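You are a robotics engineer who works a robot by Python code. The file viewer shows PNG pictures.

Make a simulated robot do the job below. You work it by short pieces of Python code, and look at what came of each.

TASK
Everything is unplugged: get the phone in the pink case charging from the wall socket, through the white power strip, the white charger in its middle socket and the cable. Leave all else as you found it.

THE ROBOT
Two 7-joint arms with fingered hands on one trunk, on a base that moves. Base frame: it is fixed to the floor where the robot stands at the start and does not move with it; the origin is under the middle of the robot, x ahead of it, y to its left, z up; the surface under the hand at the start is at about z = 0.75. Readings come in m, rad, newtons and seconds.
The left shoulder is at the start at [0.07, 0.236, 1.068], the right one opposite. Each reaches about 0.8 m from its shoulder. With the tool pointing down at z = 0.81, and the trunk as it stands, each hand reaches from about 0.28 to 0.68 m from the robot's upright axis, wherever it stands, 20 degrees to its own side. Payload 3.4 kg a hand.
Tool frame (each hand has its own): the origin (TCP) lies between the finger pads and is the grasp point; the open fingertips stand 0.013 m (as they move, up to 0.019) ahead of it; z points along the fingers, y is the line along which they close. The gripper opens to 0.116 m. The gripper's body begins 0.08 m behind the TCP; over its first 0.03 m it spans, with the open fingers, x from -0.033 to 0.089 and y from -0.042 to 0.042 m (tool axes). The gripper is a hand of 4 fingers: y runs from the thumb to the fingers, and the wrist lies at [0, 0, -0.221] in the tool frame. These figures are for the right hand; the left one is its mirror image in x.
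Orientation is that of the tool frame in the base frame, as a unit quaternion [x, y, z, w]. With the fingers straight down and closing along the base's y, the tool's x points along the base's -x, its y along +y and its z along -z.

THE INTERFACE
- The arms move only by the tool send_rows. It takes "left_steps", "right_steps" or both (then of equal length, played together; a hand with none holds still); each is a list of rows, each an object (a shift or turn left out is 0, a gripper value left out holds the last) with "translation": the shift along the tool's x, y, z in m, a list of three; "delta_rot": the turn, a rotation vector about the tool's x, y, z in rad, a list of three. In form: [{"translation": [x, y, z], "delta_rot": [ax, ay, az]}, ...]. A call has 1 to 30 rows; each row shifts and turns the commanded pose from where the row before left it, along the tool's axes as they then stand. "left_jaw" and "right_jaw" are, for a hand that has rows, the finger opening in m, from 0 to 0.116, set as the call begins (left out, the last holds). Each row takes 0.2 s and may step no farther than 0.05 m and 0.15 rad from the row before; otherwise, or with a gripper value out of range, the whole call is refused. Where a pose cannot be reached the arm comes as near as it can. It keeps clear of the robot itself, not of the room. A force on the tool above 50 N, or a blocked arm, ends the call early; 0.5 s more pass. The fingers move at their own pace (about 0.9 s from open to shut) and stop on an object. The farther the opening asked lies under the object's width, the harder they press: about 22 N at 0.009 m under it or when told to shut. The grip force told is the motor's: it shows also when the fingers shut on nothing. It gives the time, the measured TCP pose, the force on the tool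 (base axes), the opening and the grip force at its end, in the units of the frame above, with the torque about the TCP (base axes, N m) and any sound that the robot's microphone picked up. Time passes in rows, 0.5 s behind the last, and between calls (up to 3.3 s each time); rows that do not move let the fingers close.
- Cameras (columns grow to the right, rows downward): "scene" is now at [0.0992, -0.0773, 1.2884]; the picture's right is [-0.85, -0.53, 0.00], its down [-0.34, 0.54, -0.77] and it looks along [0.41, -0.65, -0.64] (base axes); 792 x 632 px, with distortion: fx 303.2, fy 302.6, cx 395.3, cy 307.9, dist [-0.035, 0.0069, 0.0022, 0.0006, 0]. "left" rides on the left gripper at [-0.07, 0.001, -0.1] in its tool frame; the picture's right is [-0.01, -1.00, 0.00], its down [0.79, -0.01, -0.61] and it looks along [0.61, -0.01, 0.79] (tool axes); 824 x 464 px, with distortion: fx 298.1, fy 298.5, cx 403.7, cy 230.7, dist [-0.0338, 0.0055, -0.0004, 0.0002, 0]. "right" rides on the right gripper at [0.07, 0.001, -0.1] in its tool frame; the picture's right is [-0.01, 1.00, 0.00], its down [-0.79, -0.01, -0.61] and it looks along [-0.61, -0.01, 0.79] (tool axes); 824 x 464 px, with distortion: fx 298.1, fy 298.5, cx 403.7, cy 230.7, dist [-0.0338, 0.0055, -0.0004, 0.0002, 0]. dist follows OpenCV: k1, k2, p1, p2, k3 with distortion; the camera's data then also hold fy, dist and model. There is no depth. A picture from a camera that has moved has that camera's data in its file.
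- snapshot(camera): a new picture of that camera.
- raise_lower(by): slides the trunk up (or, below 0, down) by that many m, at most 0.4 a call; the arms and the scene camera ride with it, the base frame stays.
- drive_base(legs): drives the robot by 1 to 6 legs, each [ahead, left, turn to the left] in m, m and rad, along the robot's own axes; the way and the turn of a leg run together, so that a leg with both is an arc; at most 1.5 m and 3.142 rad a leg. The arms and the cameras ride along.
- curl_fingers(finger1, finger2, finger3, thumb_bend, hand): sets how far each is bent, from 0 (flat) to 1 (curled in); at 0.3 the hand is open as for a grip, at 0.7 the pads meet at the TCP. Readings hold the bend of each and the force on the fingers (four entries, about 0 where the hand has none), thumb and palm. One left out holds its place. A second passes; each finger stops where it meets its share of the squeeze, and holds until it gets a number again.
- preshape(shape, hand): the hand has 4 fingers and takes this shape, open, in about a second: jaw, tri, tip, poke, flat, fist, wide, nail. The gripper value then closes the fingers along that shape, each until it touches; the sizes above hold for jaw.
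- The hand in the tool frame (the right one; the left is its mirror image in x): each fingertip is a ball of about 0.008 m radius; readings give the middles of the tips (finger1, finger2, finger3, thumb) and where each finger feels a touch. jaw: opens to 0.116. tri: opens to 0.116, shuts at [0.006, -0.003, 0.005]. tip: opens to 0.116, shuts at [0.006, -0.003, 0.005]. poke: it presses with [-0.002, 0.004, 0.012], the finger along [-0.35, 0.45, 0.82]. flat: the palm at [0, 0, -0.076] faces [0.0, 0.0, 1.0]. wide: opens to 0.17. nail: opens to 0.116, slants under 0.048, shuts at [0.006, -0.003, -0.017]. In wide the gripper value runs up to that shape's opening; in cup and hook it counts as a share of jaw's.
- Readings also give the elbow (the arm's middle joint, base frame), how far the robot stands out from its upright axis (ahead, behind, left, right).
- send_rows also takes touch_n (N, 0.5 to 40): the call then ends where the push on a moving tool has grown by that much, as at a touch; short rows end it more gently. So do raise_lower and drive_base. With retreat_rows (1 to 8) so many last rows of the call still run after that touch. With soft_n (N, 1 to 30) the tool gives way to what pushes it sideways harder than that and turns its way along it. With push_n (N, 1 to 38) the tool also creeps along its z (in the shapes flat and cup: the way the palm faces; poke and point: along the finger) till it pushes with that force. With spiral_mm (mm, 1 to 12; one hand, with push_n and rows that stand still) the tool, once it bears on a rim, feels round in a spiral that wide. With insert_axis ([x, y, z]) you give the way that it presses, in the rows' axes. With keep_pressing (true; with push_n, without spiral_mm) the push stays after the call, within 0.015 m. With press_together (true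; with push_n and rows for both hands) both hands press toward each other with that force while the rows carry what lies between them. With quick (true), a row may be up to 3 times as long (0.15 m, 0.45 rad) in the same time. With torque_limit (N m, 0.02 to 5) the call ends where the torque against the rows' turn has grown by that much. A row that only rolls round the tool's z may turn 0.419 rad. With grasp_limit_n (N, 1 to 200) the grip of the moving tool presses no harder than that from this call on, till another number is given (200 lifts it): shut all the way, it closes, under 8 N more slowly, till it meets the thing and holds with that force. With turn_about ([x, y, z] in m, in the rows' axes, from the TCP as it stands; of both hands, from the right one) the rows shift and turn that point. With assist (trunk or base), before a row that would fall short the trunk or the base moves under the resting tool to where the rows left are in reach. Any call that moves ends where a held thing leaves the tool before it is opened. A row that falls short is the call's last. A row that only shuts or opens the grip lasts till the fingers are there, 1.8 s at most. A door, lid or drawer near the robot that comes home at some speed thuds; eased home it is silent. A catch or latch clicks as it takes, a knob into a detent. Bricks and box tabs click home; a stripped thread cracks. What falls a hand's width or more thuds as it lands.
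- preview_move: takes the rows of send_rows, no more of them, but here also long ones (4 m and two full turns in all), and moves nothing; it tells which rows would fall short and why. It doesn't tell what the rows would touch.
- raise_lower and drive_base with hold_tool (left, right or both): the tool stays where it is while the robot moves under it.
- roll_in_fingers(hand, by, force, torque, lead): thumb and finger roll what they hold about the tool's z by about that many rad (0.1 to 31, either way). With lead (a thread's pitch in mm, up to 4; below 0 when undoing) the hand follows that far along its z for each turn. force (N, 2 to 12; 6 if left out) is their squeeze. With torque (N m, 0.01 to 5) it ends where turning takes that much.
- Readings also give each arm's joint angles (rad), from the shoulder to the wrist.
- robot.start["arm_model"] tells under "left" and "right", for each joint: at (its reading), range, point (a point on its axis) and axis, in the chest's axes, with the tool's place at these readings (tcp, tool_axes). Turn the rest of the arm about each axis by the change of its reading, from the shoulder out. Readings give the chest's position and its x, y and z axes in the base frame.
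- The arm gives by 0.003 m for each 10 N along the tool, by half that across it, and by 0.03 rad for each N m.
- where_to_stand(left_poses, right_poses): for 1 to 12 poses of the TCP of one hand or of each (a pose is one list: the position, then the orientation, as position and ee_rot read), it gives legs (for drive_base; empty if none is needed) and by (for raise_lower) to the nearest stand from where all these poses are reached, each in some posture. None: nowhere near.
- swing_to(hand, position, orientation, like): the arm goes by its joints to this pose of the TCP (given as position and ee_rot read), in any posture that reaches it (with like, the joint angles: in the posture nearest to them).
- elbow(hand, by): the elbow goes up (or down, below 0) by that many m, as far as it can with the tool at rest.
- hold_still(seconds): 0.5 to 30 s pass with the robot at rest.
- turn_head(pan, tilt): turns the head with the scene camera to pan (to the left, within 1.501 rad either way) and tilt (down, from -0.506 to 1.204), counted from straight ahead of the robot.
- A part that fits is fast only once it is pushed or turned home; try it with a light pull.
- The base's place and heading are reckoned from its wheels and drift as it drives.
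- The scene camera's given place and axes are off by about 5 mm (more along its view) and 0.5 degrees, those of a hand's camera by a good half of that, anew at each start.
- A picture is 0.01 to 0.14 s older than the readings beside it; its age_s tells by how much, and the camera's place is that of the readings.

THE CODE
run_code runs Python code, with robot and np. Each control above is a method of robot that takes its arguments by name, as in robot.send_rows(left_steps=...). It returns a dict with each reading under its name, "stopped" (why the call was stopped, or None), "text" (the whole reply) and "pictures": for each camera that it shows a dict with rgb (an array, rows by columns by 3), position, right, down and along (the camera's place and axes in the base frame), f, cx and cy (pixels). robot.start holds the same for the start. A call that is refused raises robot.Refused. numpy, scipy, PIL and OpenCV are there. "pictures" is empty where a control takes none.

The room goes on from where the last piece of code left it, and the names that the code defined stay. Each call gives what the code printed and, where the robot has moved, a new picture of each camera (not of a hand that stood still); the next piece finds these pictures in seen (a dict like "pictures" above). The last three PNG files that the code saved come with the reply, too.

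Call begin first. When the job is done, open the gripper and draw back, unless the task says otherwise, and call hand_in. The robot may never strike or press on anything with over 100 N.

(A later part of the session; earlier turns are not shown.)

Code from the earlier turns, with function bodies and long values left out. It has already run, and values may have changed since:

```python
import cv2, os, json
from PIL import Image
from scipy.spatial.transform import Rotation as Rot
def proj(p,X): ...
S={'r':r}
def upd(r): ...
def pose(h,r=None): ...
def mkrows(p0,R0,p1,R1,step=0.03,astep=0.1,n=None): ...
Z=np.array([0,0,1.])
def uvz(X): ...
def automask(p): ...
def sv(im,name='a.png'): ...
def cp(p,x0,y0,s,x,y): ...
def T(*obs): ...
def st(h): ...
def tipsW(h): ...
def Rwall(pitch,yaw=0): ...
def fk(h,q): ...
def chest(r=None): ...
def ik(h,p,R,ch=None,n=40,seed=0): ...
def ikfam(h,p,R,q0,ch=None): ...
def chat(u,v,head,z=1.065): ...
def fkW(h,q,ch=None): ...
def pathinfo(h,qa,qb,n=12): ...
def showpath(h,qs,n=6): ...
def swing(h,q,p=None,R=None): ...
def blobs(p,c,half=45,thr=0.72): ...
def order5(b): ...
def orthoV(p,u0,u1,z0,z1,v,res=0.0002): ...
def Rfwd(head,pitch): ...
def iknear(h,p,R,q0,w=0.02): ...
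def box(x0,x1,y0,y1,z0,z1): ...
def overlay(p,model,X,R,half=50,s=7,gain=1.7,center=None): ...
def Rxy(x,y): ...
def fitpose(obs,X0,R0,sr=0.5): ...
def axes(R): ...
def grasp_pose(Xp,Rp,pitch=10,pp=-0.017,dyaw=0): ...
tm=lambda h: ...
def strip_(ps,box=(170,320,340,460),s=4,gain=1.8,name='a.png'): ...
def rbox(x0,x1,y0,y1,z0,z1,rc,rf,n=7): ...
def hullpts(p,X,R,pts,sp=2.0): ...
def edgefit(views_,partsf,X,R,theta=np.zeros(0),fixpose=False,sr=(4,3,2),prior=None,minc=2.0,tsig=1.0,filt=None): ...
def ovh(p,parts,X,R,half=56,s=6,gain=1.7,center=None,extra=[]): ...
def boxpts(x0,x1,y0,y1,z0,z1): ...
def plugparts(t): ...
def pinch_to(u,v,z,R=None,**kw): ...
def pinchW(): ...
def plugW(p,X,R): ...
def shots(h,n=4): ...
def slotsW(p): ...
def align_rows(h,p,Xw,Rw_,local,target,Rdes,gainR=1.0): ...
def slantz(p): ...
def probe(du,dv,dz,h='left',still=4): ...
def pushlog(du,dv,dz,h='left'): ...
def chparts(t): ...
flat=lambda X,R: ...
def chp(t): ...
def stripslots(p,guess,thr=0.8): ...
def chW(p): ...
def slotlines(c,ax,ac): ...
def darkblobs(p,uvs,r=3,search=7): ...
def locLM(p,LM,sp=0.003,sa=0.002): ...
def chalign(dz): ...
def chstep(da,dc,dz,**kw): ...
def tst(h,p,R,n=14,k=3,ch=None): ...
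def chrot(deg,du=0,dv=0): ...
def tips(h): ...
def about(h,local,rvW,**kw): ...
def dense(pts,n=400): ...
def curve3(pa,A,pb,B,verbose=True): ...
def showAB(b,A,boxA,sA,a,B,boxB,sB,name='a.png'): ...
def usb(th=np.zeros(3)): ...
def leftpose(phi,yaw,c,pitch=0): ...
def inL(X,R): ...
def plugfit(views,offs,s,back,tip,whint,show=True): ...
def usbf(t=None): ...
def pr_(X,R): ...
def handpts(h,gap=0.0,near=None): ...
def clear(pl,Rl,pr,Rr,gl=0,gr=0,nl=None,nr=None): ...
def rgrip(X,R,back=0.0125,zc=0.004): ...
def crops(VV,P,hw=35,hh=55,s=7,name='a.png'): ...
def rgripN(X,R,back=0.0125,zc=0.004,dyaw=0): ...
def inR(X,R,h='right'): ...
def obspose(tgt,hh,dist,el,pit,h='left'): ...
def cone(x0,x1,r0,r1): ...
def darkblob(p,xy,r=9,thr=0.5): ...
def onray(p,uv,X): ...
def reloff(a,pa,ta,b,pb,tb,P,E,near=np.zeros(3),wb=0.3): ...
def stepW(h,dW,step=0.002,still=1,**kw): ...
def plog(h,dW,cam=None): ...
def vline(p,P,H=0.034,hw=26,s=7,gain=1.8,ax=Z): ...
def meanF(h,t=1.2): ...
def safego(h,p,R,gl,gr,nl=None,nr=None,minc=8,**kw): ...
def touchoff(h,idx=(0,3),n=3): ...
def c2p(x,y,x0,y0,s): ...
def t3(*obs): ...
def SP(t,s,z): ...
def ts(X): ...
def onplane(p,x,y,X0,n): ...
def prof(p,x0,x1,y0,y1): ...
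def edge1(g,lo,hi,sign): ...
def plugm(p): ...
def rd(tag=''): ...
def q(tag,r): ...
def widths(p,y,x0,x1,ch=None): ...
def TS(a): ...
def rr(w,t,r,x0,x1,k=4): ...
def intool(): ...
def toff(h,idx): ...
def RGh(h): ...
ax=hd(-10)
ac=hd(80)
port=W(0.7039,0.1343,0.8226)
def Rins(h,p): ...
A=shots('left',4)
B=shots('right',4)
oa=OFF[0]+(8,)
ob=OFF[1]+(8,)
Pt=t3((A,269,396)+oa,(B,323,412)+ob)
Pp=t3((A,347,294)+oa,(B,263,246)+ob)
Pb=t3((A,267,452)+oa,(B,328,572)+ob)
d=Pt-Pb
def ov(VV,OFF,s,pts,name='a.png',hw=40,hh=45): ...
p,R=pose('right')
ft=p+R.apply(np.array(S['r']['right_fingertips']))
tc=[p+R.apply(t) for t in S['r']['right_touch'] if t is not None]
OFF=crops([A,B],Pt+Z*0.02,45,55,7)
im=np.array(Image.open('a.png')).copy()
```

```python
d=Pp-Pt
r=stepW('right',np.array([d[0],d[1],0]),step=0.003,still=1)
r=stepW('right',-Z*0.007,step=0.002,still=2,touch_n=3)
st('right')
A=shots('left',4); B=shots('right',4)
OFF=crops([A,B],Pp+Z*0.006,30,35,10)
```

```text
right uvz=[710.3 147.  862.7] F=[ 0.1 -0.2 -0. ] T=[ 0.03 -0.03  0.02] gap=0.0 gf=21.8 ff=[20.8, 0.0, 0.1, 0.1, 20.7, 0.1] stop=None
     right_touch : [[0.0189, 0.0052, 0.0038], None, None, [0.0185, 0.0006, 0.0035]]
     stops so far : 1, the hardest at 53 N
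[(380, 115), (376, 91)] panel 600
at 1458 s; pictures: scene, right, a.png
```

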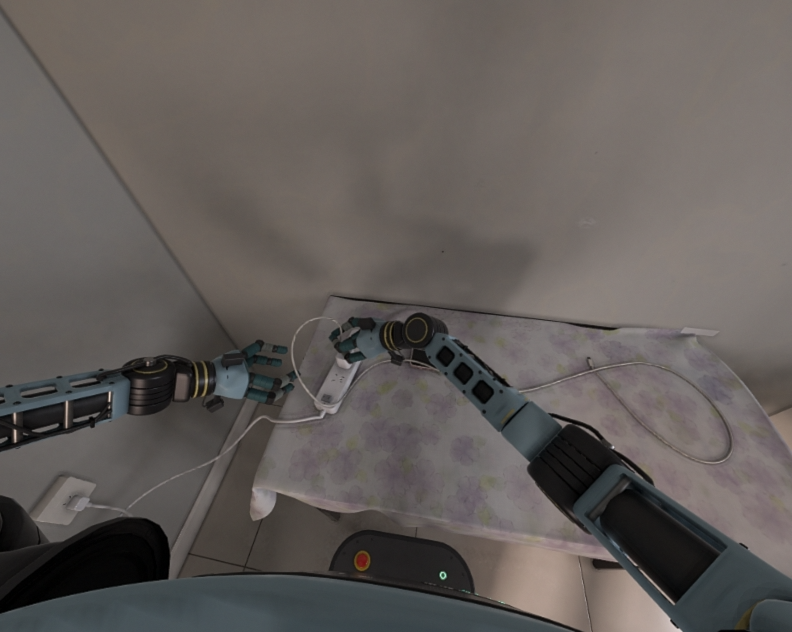

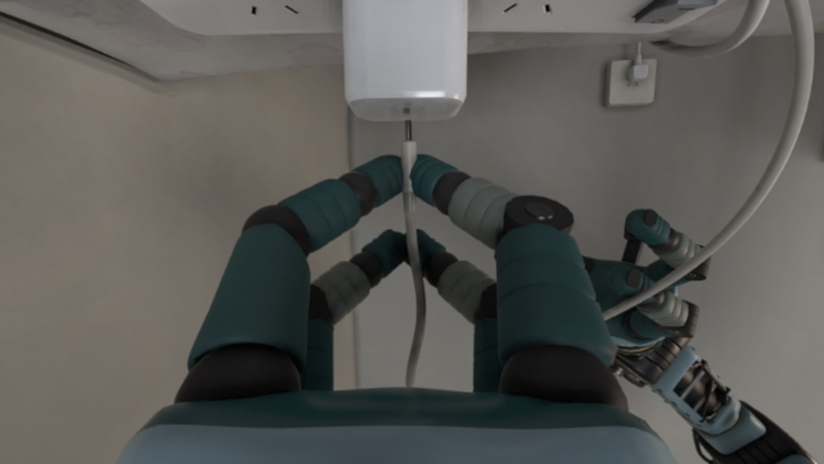

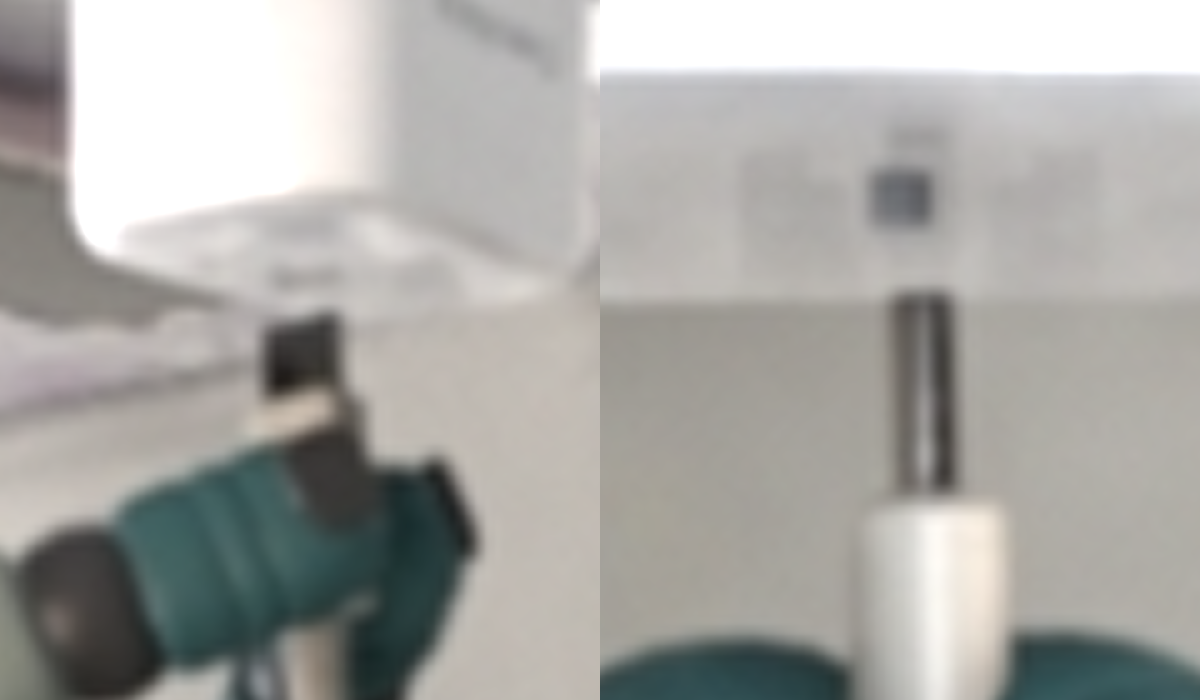

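```python
r=stepW('right',ax*0.0007,step=0.001,still=1)
for i in range(2): F=plog('right',-Z*0.001)
A=shots('left',4); B=shots('right',4)
OFF=crops([A,B],Pp+Z*0.006,30,35,10)
```

```text
[ 0.  0. -1.] F [-0.   0.1 -0.5] p [711.7 146.8 862.3] [20.7, 0.1, 0.1, 0.0, 20.7, 0.0] None 
[ 0.  0. -1.] F [-0.1  0.2 -0.2] p [712.  147.4 861.2] [20.8, 0.0, 0.0, 0.0, 20.6, 0.0] None 
[(380, 115), (379, 99)] panel 600
at 1460 s; pictures: scene, a.png
```

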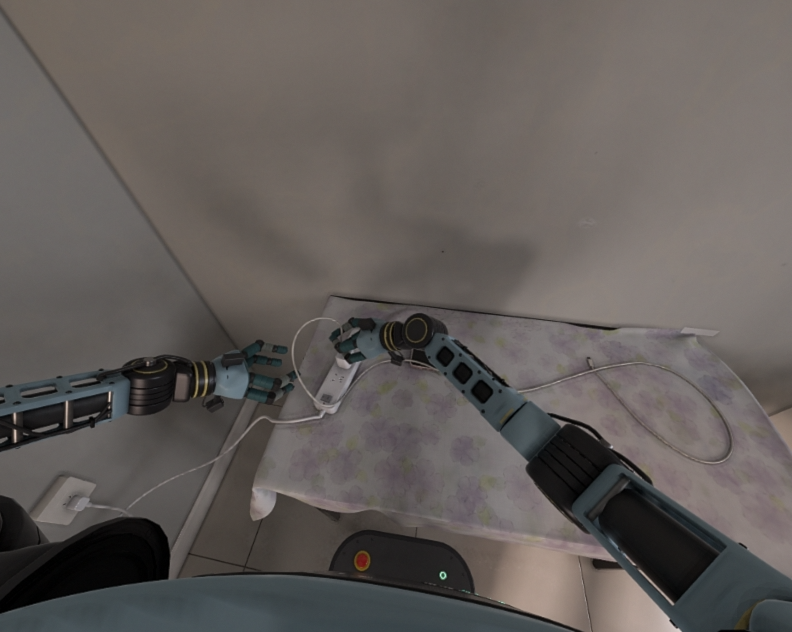

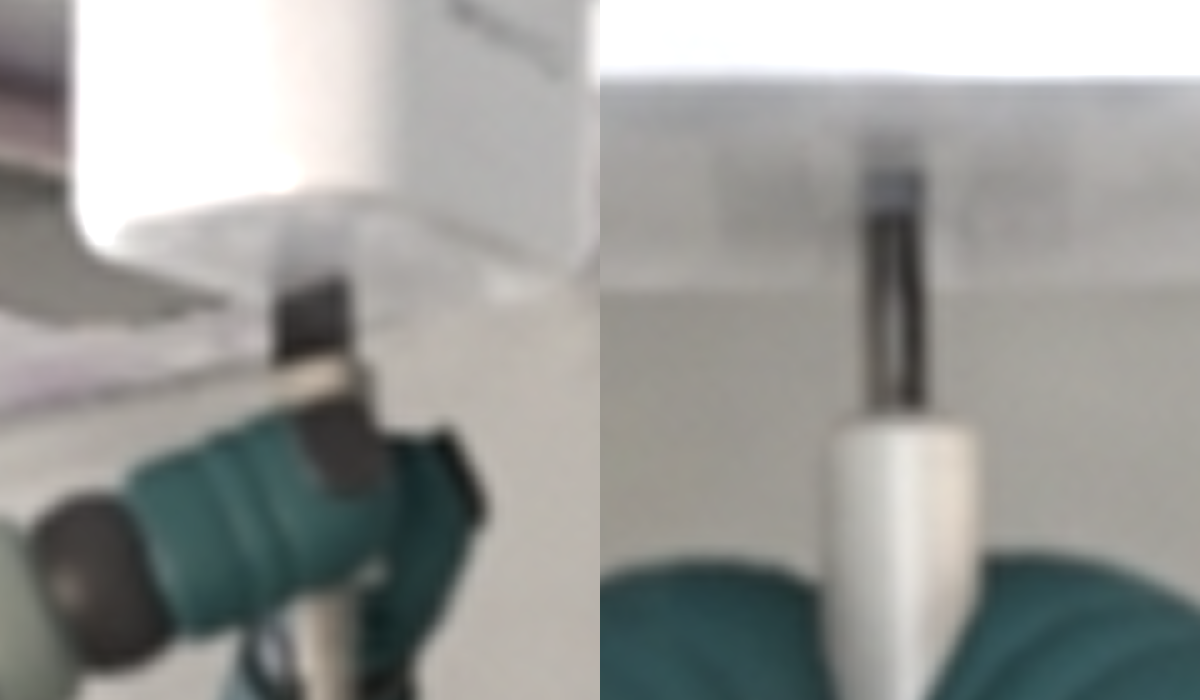

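```python
r=stepW('right',-ac*0.0005,step=0.001,still=1)
for i in range(7):
    F=plog('right',-Z*0.001)
    if F[2]>5: break
A=shots('left',4); B=shots('right',4)
OFF=crops([A,B],Pp+Z*0.006,30,35,10)
```

```text
[ 0.  0. -1.] F [-0.4  0.1  0.4] p [712.  147.4 861.3] [20.9, 0.0, 0.0, 0.1, 20.5, 0.1] None 
[ 0.  0. -1.] F [0.6 0.1 1.4] p [711.4 146.6 859.5] [20.8, 0.1, 0.0, 0.0, 20.9, 0.1] None 
[ 0.  0. -1.] F [0.4 0.3 2. ] p [711.5 146.6 859.4] [20.9, 0.0, 0.0, 0.0, 20.9, 0.0] None 
[ 0.  0. -1.] F [-0.2  0.3  2.8] p [711.6 146.3 859.1] [21.1, 0.1, 0.1, 0.1, 20.8, 0.0] None 
[ 0.  0. -1.] F [-0.3  1.3  4.3] p [712.4 146.4 859.2] [21.3, 0.0, 0.0, 0.0, 20.9, 0.0] None 
[ 0.  0. -1.] F [-0.7  1.3  6.2] p [712.3 146.8 858.7] [21.3, 0.1, 0.1, 0.0, 21.2, 0.1] None 
[(380, 115), (379, 104)] panel 600
at 1467 s; pictures: scene, a.png
```

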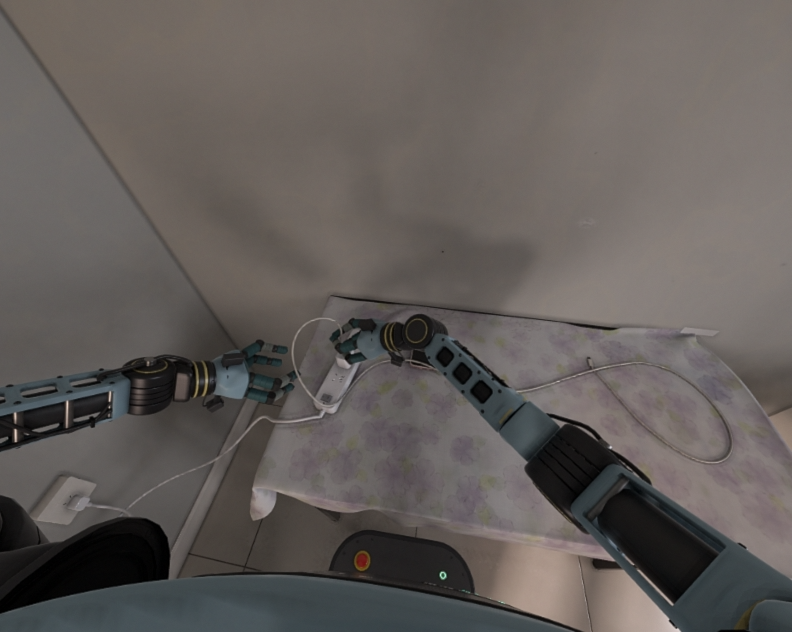

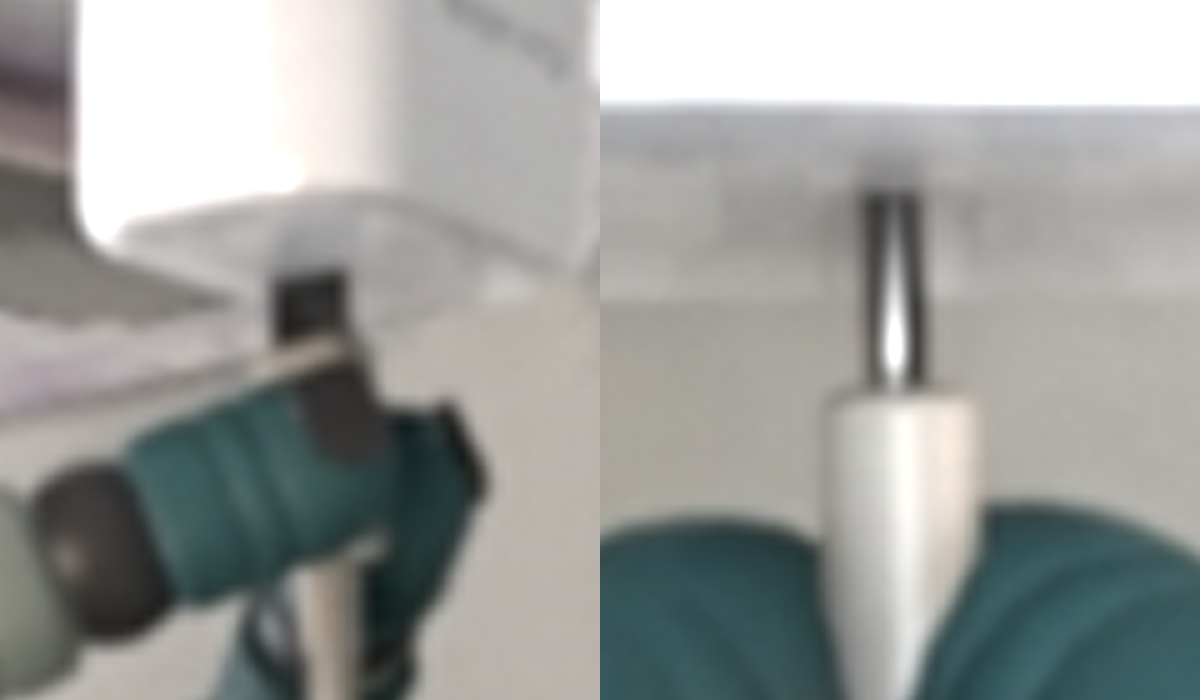

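```python
F=plog('right',Z*0.001)
def fl(F): return np.round([F[0]*np.cos(np.radians(-10))+F[1]*np.sin(np.radians(-10)),-F[0]*np.sin(np.radians(-10))+F[1]*np.cos(np.radians(-10)),F[2]],1)
for d in [ac*0.001,-ax*0.001,ax*0.001,ax*0.001]:
    F=plog('right',d); print('   ax,ac,z',fl(F))
    if F[2]<1.5: break
A=shots('left',4); B=shots('right',4)
OFF=crops([A,B],Pp+Z*0.006,30,35,10)
```

```text
[0. 0. 1.] F [-0.2  0.8  5.2] p [711.  147.4 858.7] [21.4, 0.1, 0.0, 0.0, 21.1, 0.0] None 
[0.2 1.  0. ] F [-0.1  0.4  3.9] p [710.8 147.6 859.8] [21.3, 0.0, 0.0, 0.0, 21.2, 0.0] None 
   ax,ac,z [-0.2  0.4  3.9]
[-1.   0.2  0. ] F [0.8 0.3 3.2] p [710.7 147.7 858.5] [20.7, 0.1, 0.1, 0.0, 21.6, 0.0] None 
   ax,ac,z [0.8 0.4 3.2]
[ 1.  -0.2  0. ] F [-0.7  0.   2.9] p [711.7 147.  858.6] [21.5, 0.0, 0.1, 0.0, 21.0, 0.0] None 
   ax,ac,z [-0.7 -0.1  2.9]
[ 1.  -0.2  0. ] F [-1.6  0.   2.8] p [711.7 147.5 858.6] [22.0, 0.0, 0.0, 0.0, 20.5, 0.0] None 
   ax,ac,z [-1.6 -0.2  2.8]
[(380, 115), (380, 98)] panel 600
at 1474 s; pictures: scene, a.png
```

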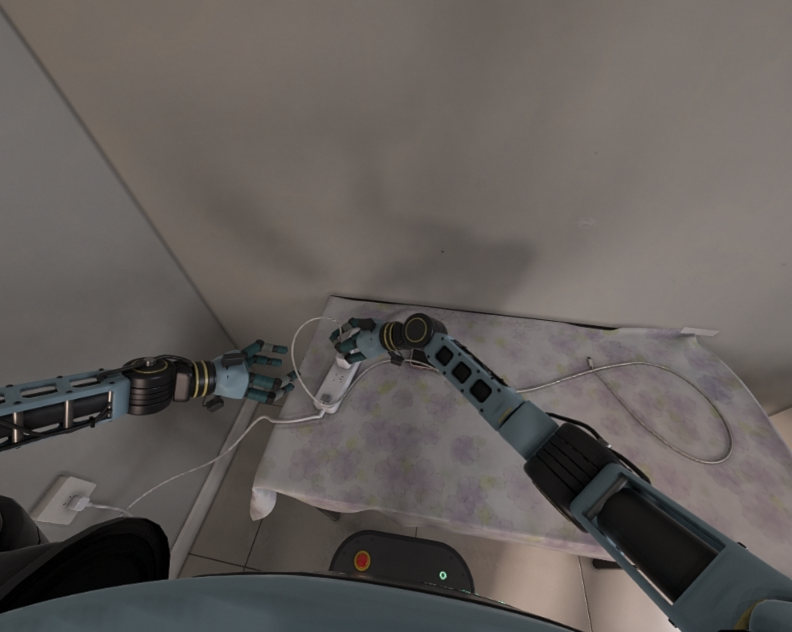

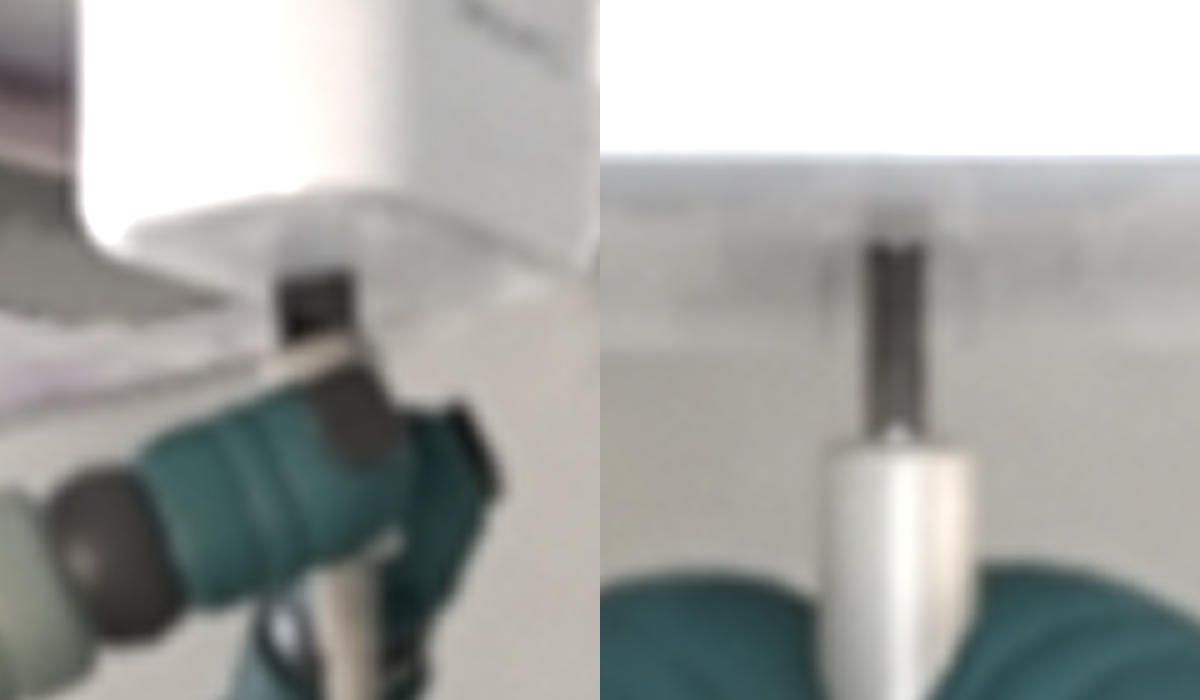

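```python
def wl(d):
    r=stepW('right',d,step=0.001,still=2); F=uvz(r.get('right_mean force',r['right_force'])); p=np.array(r['right_position'])-P0
    print('d',np.round(np.array([d@ax,d@ac,d[2]])*1000,1),'F',fl(F),'p',np.round(np.array([p@ax,p@ac,p[2]])*1000,1),r['right_finger forces'][0],r['right_finger forces'][4],r['stopped'],r.get('heard','')); return fl(F)
P0=pose('right')[0].copy()
F=wl(-ax*0.0012)
for i in range(3):
    F=wl(-ac*0.001)
    if F[2]<1.2 or abs(F[1])>2: break
A=shots('left',4); B=shots('right',4)
OFF=crops([A,B],Pp+Z*0.006,30,35,10)
```

```text
d [-1.2 -0.  -0. ] F [0.2 0.1 5. ] p [ 0.1  0.8 -0.2] 21.6 21.9 None 
d [-0. -1. -0.] F [-0.4  0.5  3.6] p [-1.1 -0.4  0.2] 21.7 21.1 None 
d [-0. -1. -0.] F [0.4 0.9 5.1] p [-1.2 -1.7 -1. ] 21.4 22.0 None 
d [-0. -1. -0.] F [-0.5  0.9  3.5] p [-0.1 -0.9 -0.5] 21.7 21.3 None 
[(380, 115), (379, 101)] panel 600
at 1480 s; pictures: scene, a.png
```

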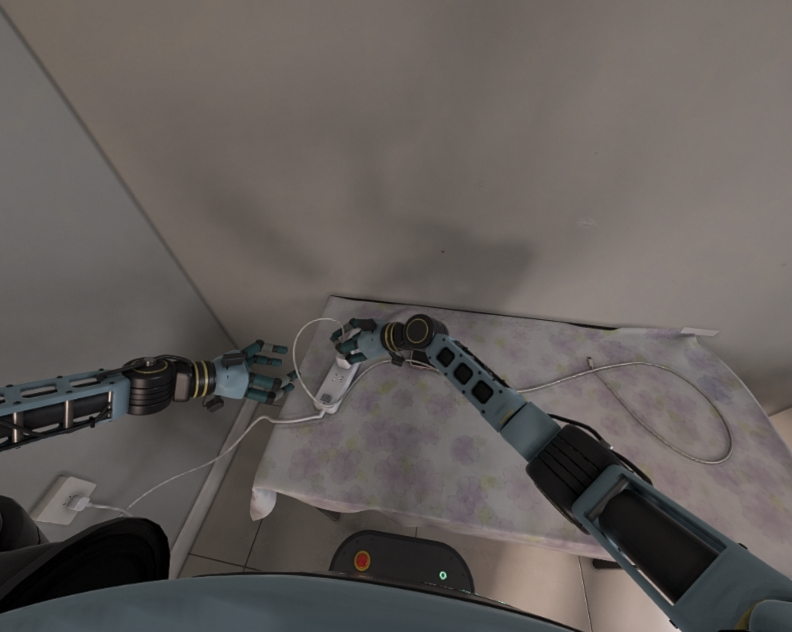

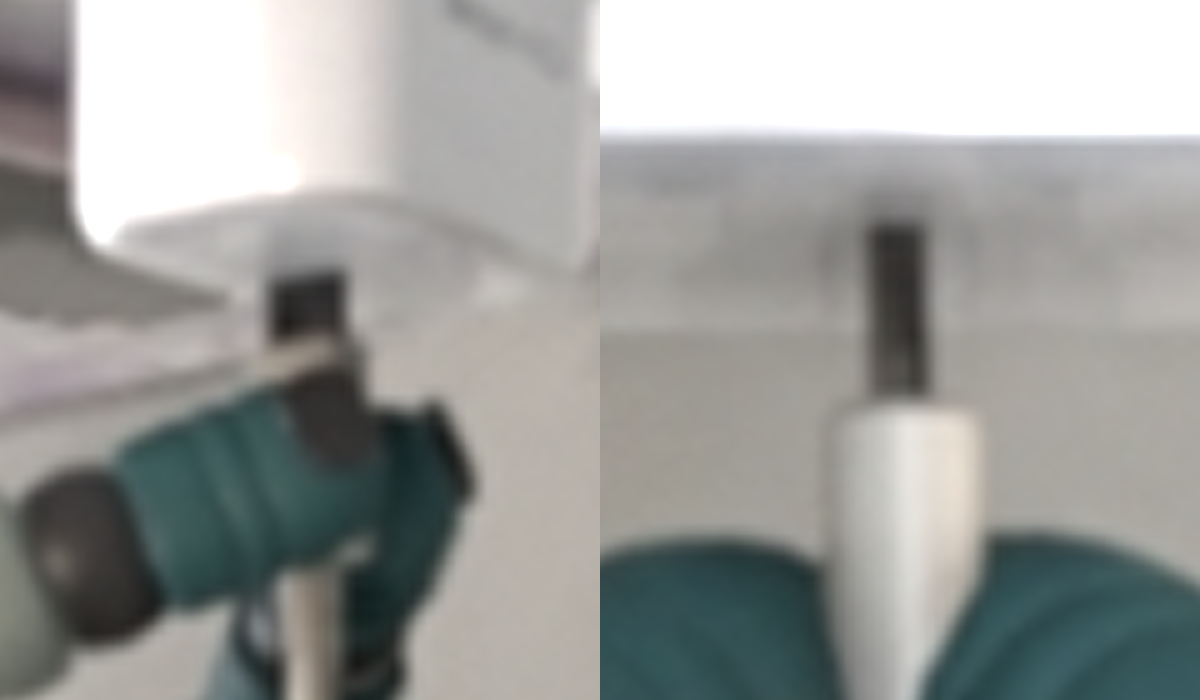

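```python
LOG=[]
def snapm(n=2):
    B=shots('right',n); LOG.append(B); return B
def showlog(L,box=(100,175,388,430),s=6,name='a.png'):
    y0,y1,x0,x1=box
    ims=[cv2.resize(np.clip(b['rgb'][y0:y1,x0:x1]*1.8,0,255).astype(np.uint8),None,fx=s,fy=s,interpolation=cv2.INTER_CUBIC) for b in L]
    sv(np.hstack(ims),name)
F=wl(ac*0.0015); snapm()
for i in range(4):
    F=wl(-Z*0.0015); snapm()
    if F[2]>12.5: break
showlog(LOG)
A=shots('left',4); B=LOG[-1]
OFF=crops([A,B],Pp+Z*0.006,30,35,10,name='b.png')
```

```text
d [0.  1.5 0. ] F [-0.2  0.6  4.7] p [-1.  -0.8  0.8] 21.7 21.6 None 
d [ 0.   0.  -1.5] F [1.  0.4 6.2] p [-1.   0.3 -1.2] 21.4 22.5 None 
d [ 0.   0.  -1.5] F [0.4 0.5 8.5] p [-0.9 -0.2 -1.9] 21.9 22.2 None 
d [ 0.   0.  -1.5] F [ 0.8  0.9 10.7] p [-1.5 -0.1 -2.4] 21.5 23.0 None 
d [ 0.   0.  -1.5] F [ 0.1  1.7 13.2] p [ 0.3  0.5 -1.5] 22.4 22.8 None 
[(380, 115), (381, 107)] panel 600
at 1487 s; pictures: scene, a.png, b.png
```

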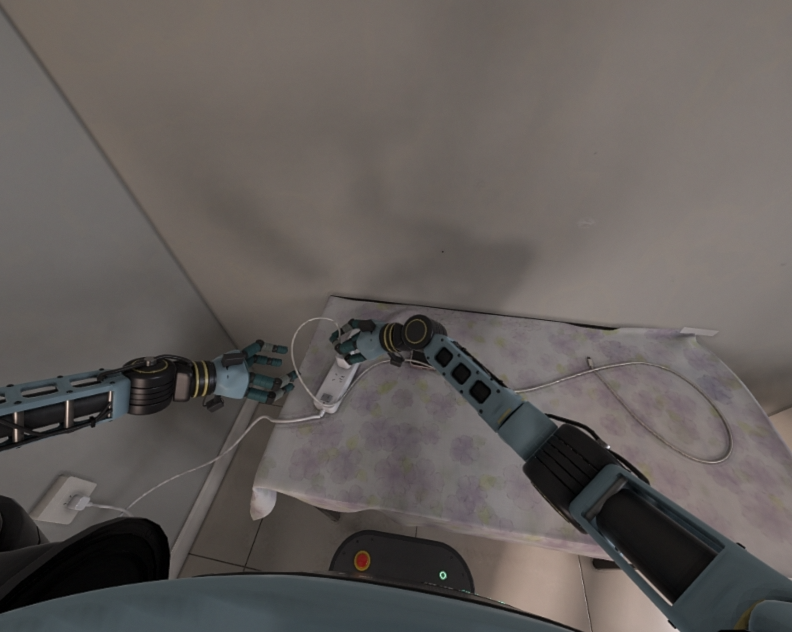

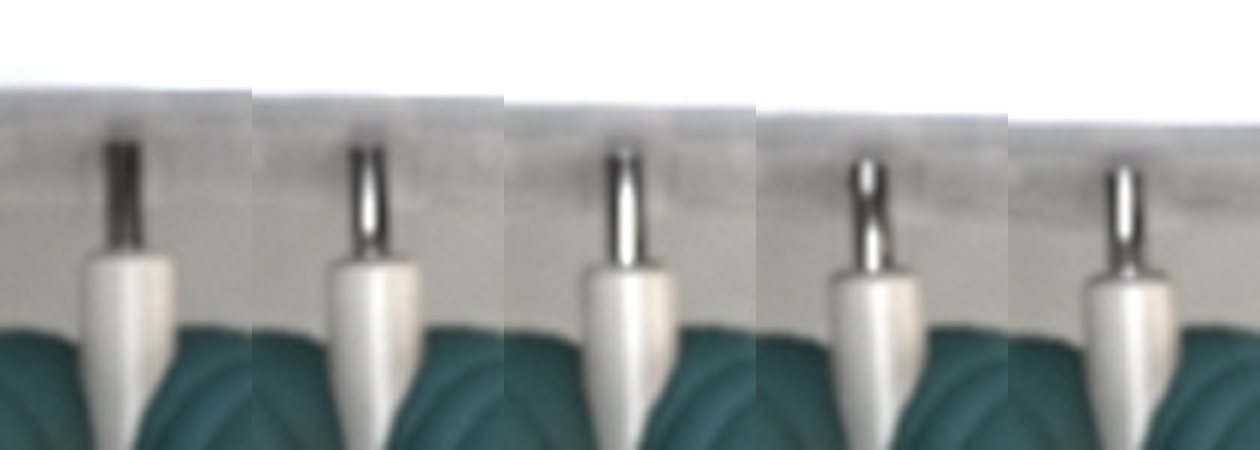

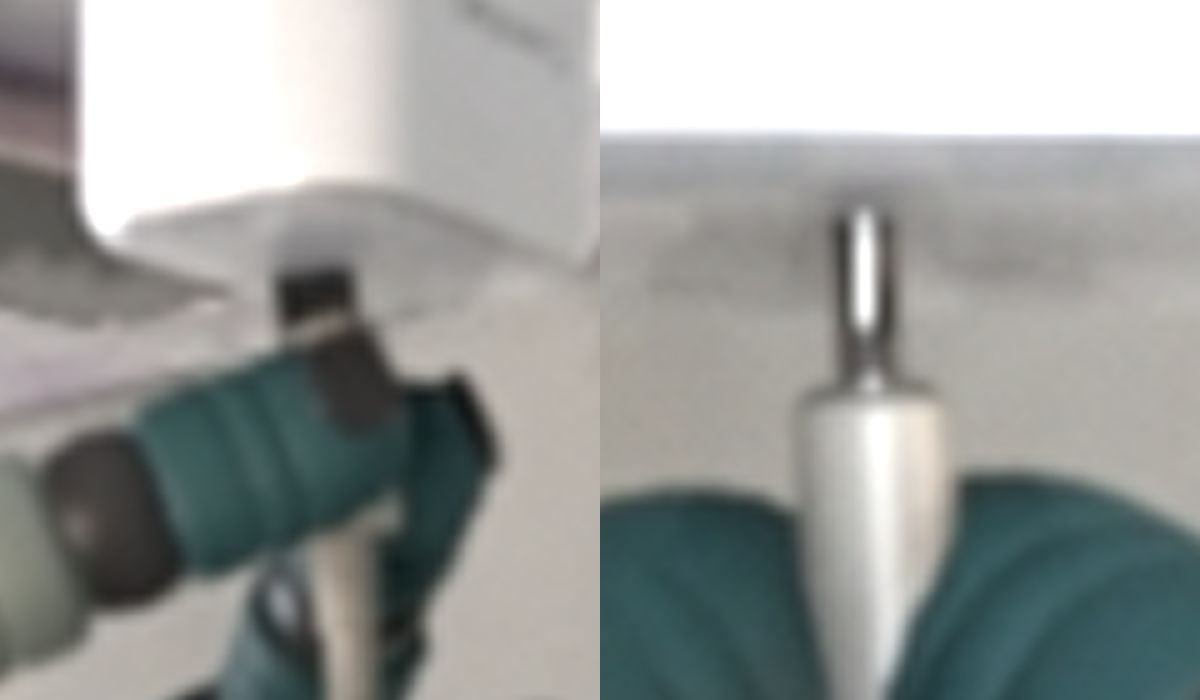

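```python
F=wl(Z*0.0045)
F=wl(-ac*0.001)
A=shots('left',4); B=shots('right',3)
OFF=crops([A,B],Pp+Z*0.012,30,45,8)
ov([A,B],OFF,8,[(Pp,Pp+Z*0.04,(255,0,0))],hw=30,hh=45)
st('right')
```

```text
d [0.  0.  4.5] F [-0.4  1.6  5.6] p [-0.9 -0.5 -0.6] 22.0 22.0 None 
d [-0. -1. -0.] F [-0.2  0.9  6.4] p [-0.8 -0.7 -0.6] 22.2 22.2 None 
[(379, 112), (379, 114)] panel 480
right uvz=[710.9 147.  858. ] F=[-0.1  0.9  6.4] T=[0.   0.02 0.01] gap=0.0 gf=22.3 ff=[22.2, 0.1, 0.1, 0.0, 22.2, 0.0] stop=None
     right_touch : [[0.0189, 0.0067, 0.0044], None, None, [0.0182, 0.0007, 0.0043]]
     stops so far : 1, the hardest at 53 N
at 1489 s; pictures: scene, a.png
```

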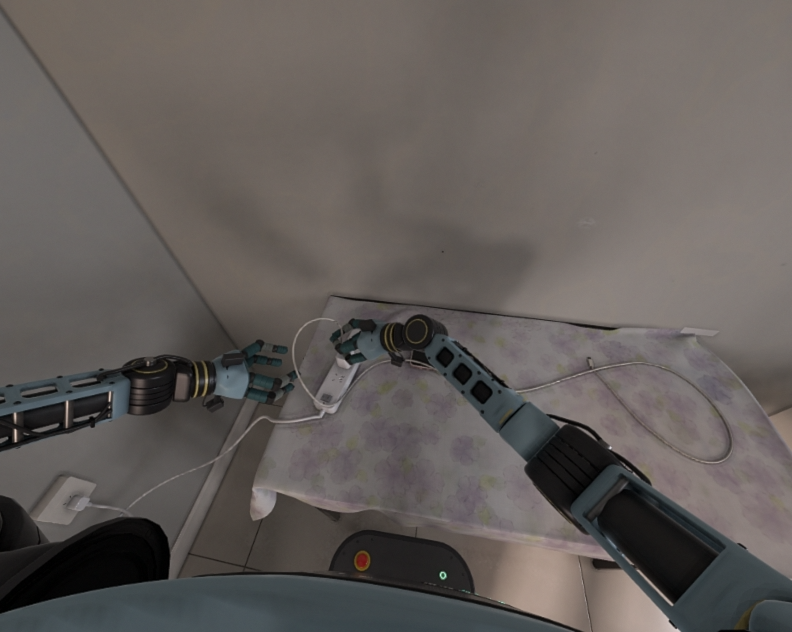

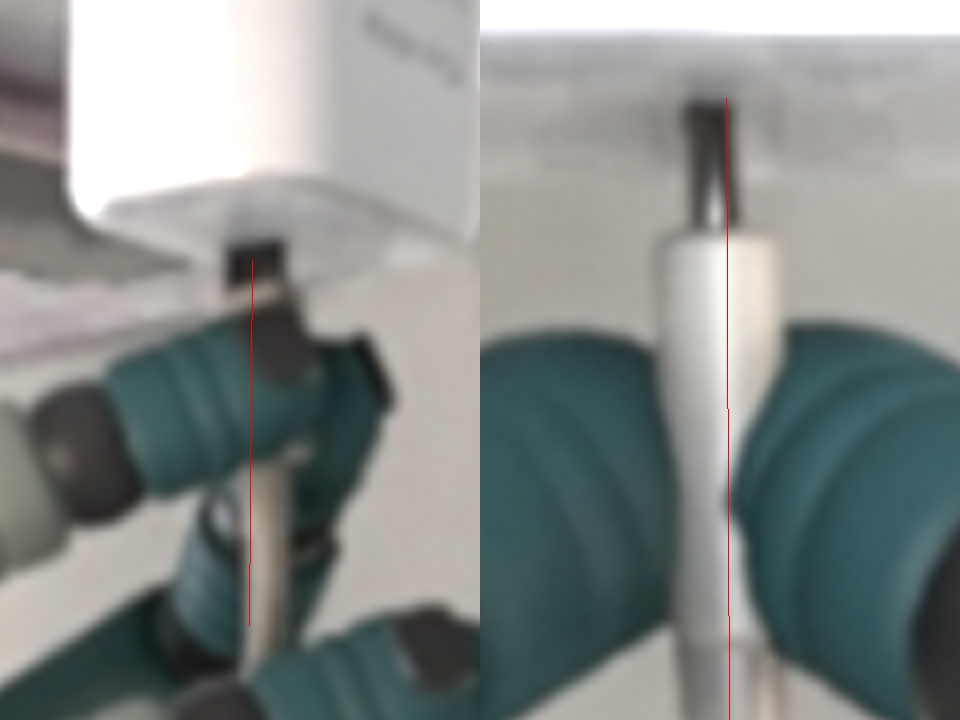

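```python
LOG=[]
F=wl(-ac*0.0013); snapm()
GP=np.array([0.019,0.0035,0.004])
def mv(dW=np.zeros(3),rvW=np.zeros(3),loc=None,still=2,n=None,**kw):
    # relative move of commanded pose: shift dW, rotation rvW about tool-local point loc
    loc=GP if loc is None else loc
    p,R=pose('right'); R2=Rot.from_rotvec(rvW)*R; p2=p+R.apply(loc)-R2.apply(loc)+dW
    n=n or max(1,int(np.ceil(max(np.linalg.norm(dW)/0.0015,np.linalg.norm(rvW)/0.03))))
    rows=mkrows(p,R,p2,R2,n=n)+[{}]*still
    r=upd(robot.send_rows(right_steps=rows,**kw)); F=uvz(r.get('right_mean force',r['right_force'])); p,R=pose('right'); q=p+R.apply(GP)-G0
    print('d',np.round(np.array([dW@ax,dW@ac,dW[2]])*1000,1),'rv',np.round(np.degrees([rvW@ax,rvW@ac,rvW[2]]),1),'F',fl(F),'g',np.round(np.array([q@ax,q@ac,q[2]])*1000,1),r['right_finger forces'][0],r['right_finger forces'][4],r['stopped'],r.get('heard','')); return fl(F)
p,R=pose('right'); G0=p+R.apply(GP)
for a in [3,3,-6,-3]:
    F=mv(rvW=Z*np.radians(a)); snapm()
    if F[2]<2: break
showlog(LOG)
```

```text
d [-0.  -1.3 -0. ] F [0.  1.8 5.3] p [-0.8 -1.8 -1.8] 21.9 22.5 None 
d [0. 0. 0.] rv [0. 0. 3.] F [0.3 1.5 6.2] g [ 0.  -0.3 -0.2] 21.8 22.7 None 
d [0. 0. 0.] rv [0. 0. 3.] F [1.2 1.6 4.8] g [-0.4 -0.9  0.8] 21.6 23.2 None 
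d [0. 0. 0.] rv [ 0.  0. -6.] F [-0.7  1.6  5. ] g [-0.5 -0.9 -0.3] 21.7 21.4 None 
d [0. 0. 0.] rv [ 0.  0. -3.] F [-0.3  1.5  4.4] g [-0.5 -1.6  1.4] 21.4 21.5 None
at 1495 s; pictures: scene, right, a.png
```

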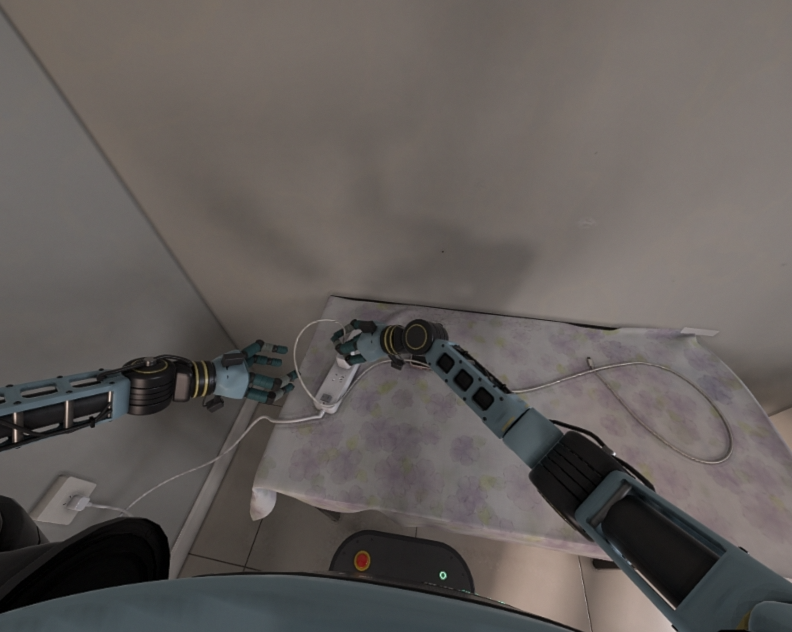

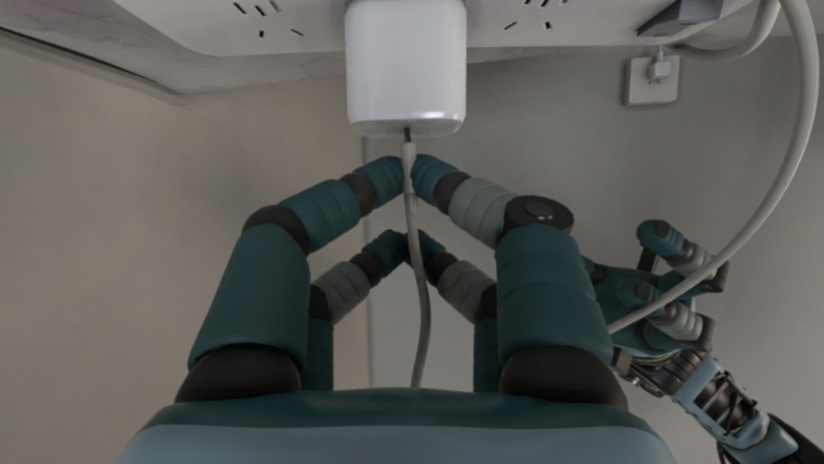

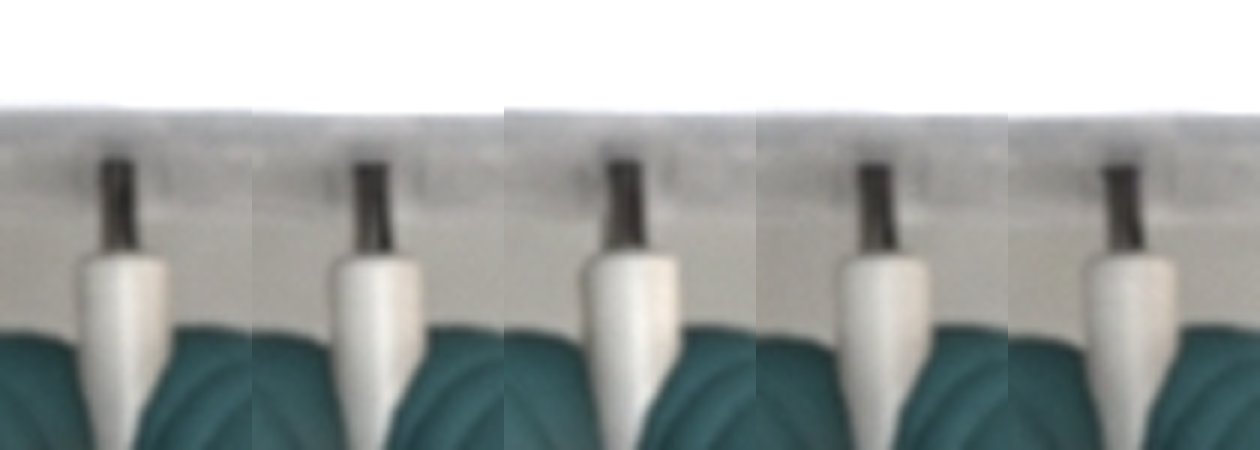

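```python
F=mv(rvW=Z*np.radians(3))
def look(name='a.png'):
    global A,B,OFF
    A=shots('left',4); B=shots('right',3)
    OFF=crops([A,B],Pp+Z*0.012,30,45,8,name=name)
    ov([A,B],OFF,8,[(Pp,Pp+Z*0.04,(255,0,0))],name=name,hw=30,hh=45)
look()
F=mv(-Z*0.003-ac*0.0005); look('b.png')
```

```text
d [0. 0. 0.] rv [0. 0. 3.] F [-0.3  1.6  5.6] g [-0.5 -1.6  1.4] 21.7 21.6 None 
[(379, 111), (376, 115)] panel 480
d [-0.  -0.5 -3. ] rv [0. 0. 0.] F [-0.8  1.9  8.8] g [-0.4 -1.7  1. ] 22.2 21.5 None 
[(379, 111), (378, 114)] panel 480
at 1497 s; pictures: scene, right, a.png, b.png
```

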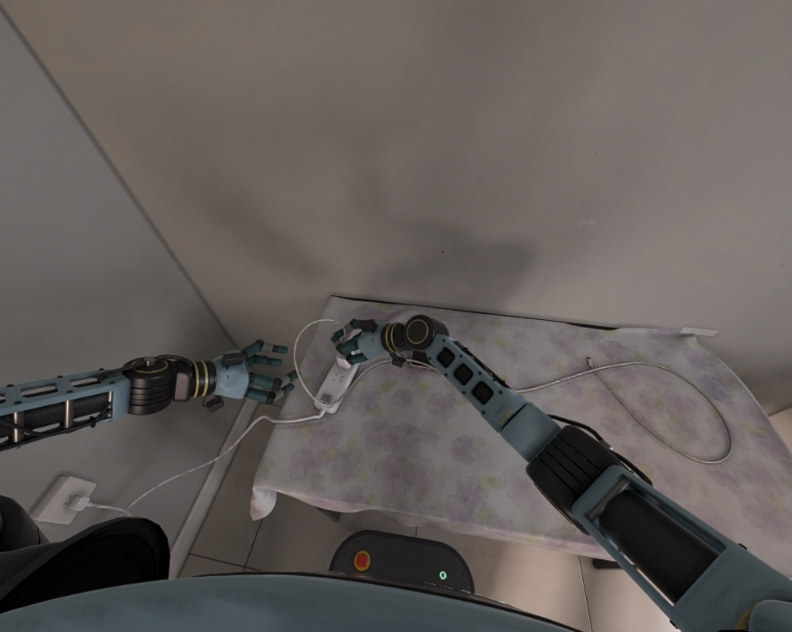

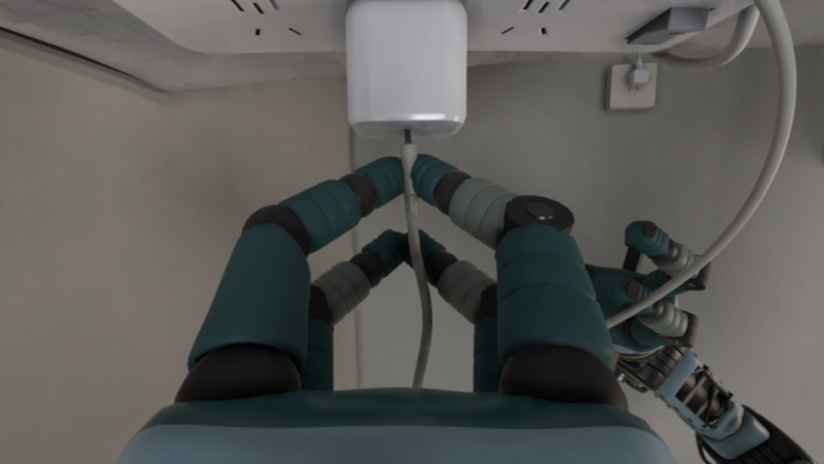

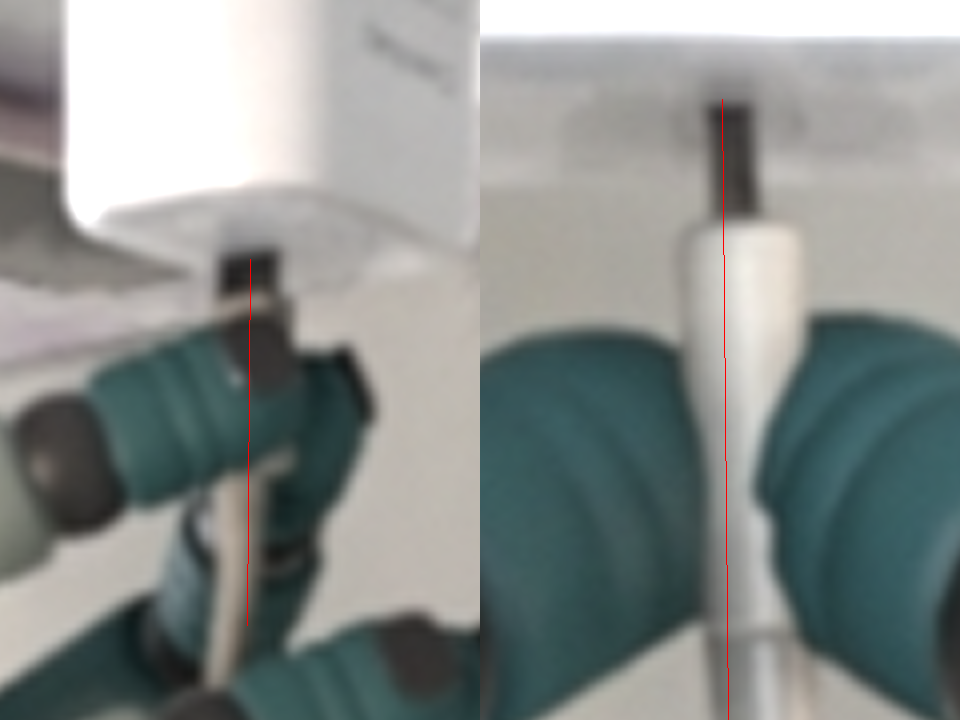

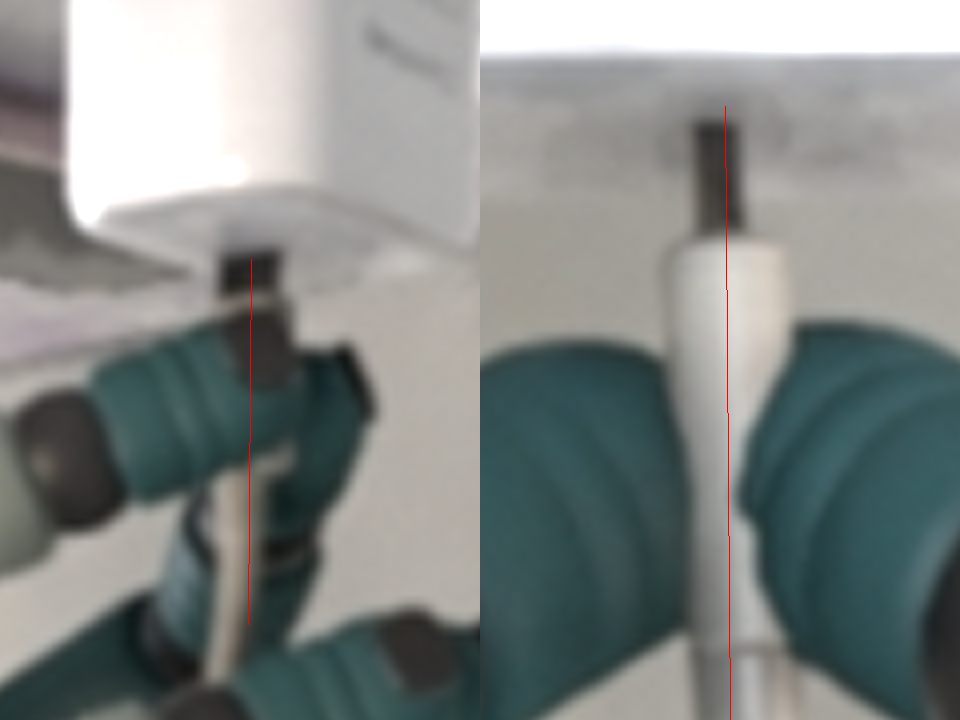

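```python
p,R=pose('right'); TL=GP+R.inv().apply(-Z*0.018)
LOG=[]
F=mv(ac*0.0006,rvW=ac*np.radians(1.5),loc=TL); snapm()
for i in range(4):
    F=mv(-Z*0.0015-ac*0.0002); snapm()
    if F[2]>15.5 or S['r'].get('heard'): break
showlog(LOG,name='b.png'); look()
```

```text
d [0.  0.6 0. ] rv [0.  1.5 0. ] F [-0.5  1.5 10. ] g [-0.3 -0.9 -0.3] 22.1 22.0 None 
d [-0.  -0.2 -1.5] rv [0. 0. 0.] F [-0.1  1.6 12.6] g [-0.5  0.2 -1.5] 22.2 22.5 None 
d [-0.  -0.2 -1.5] rv [0. 0. 0.] F [-0.6  1.  13.5] g [-0.5  0.3 -1.8] 22.3 22.4 None 
d [-0.  -0.2 -1.5] rv [0. 0. 0.] F [-0.2  2.1 15.5] g [-1.4  1.4 -2.4] 22.6 22.9 None 
d [-0.  -0.2 -1.5] rv [0. 0. 0.] F [-0.9  2.1 17.7] g [ 0.5 -0.5 -4.2] 22.9 23.4 None 
[(380, 111), (377, 122)] panel 480
at 1502 s; pictures: scene, right, b.png, a.png
```

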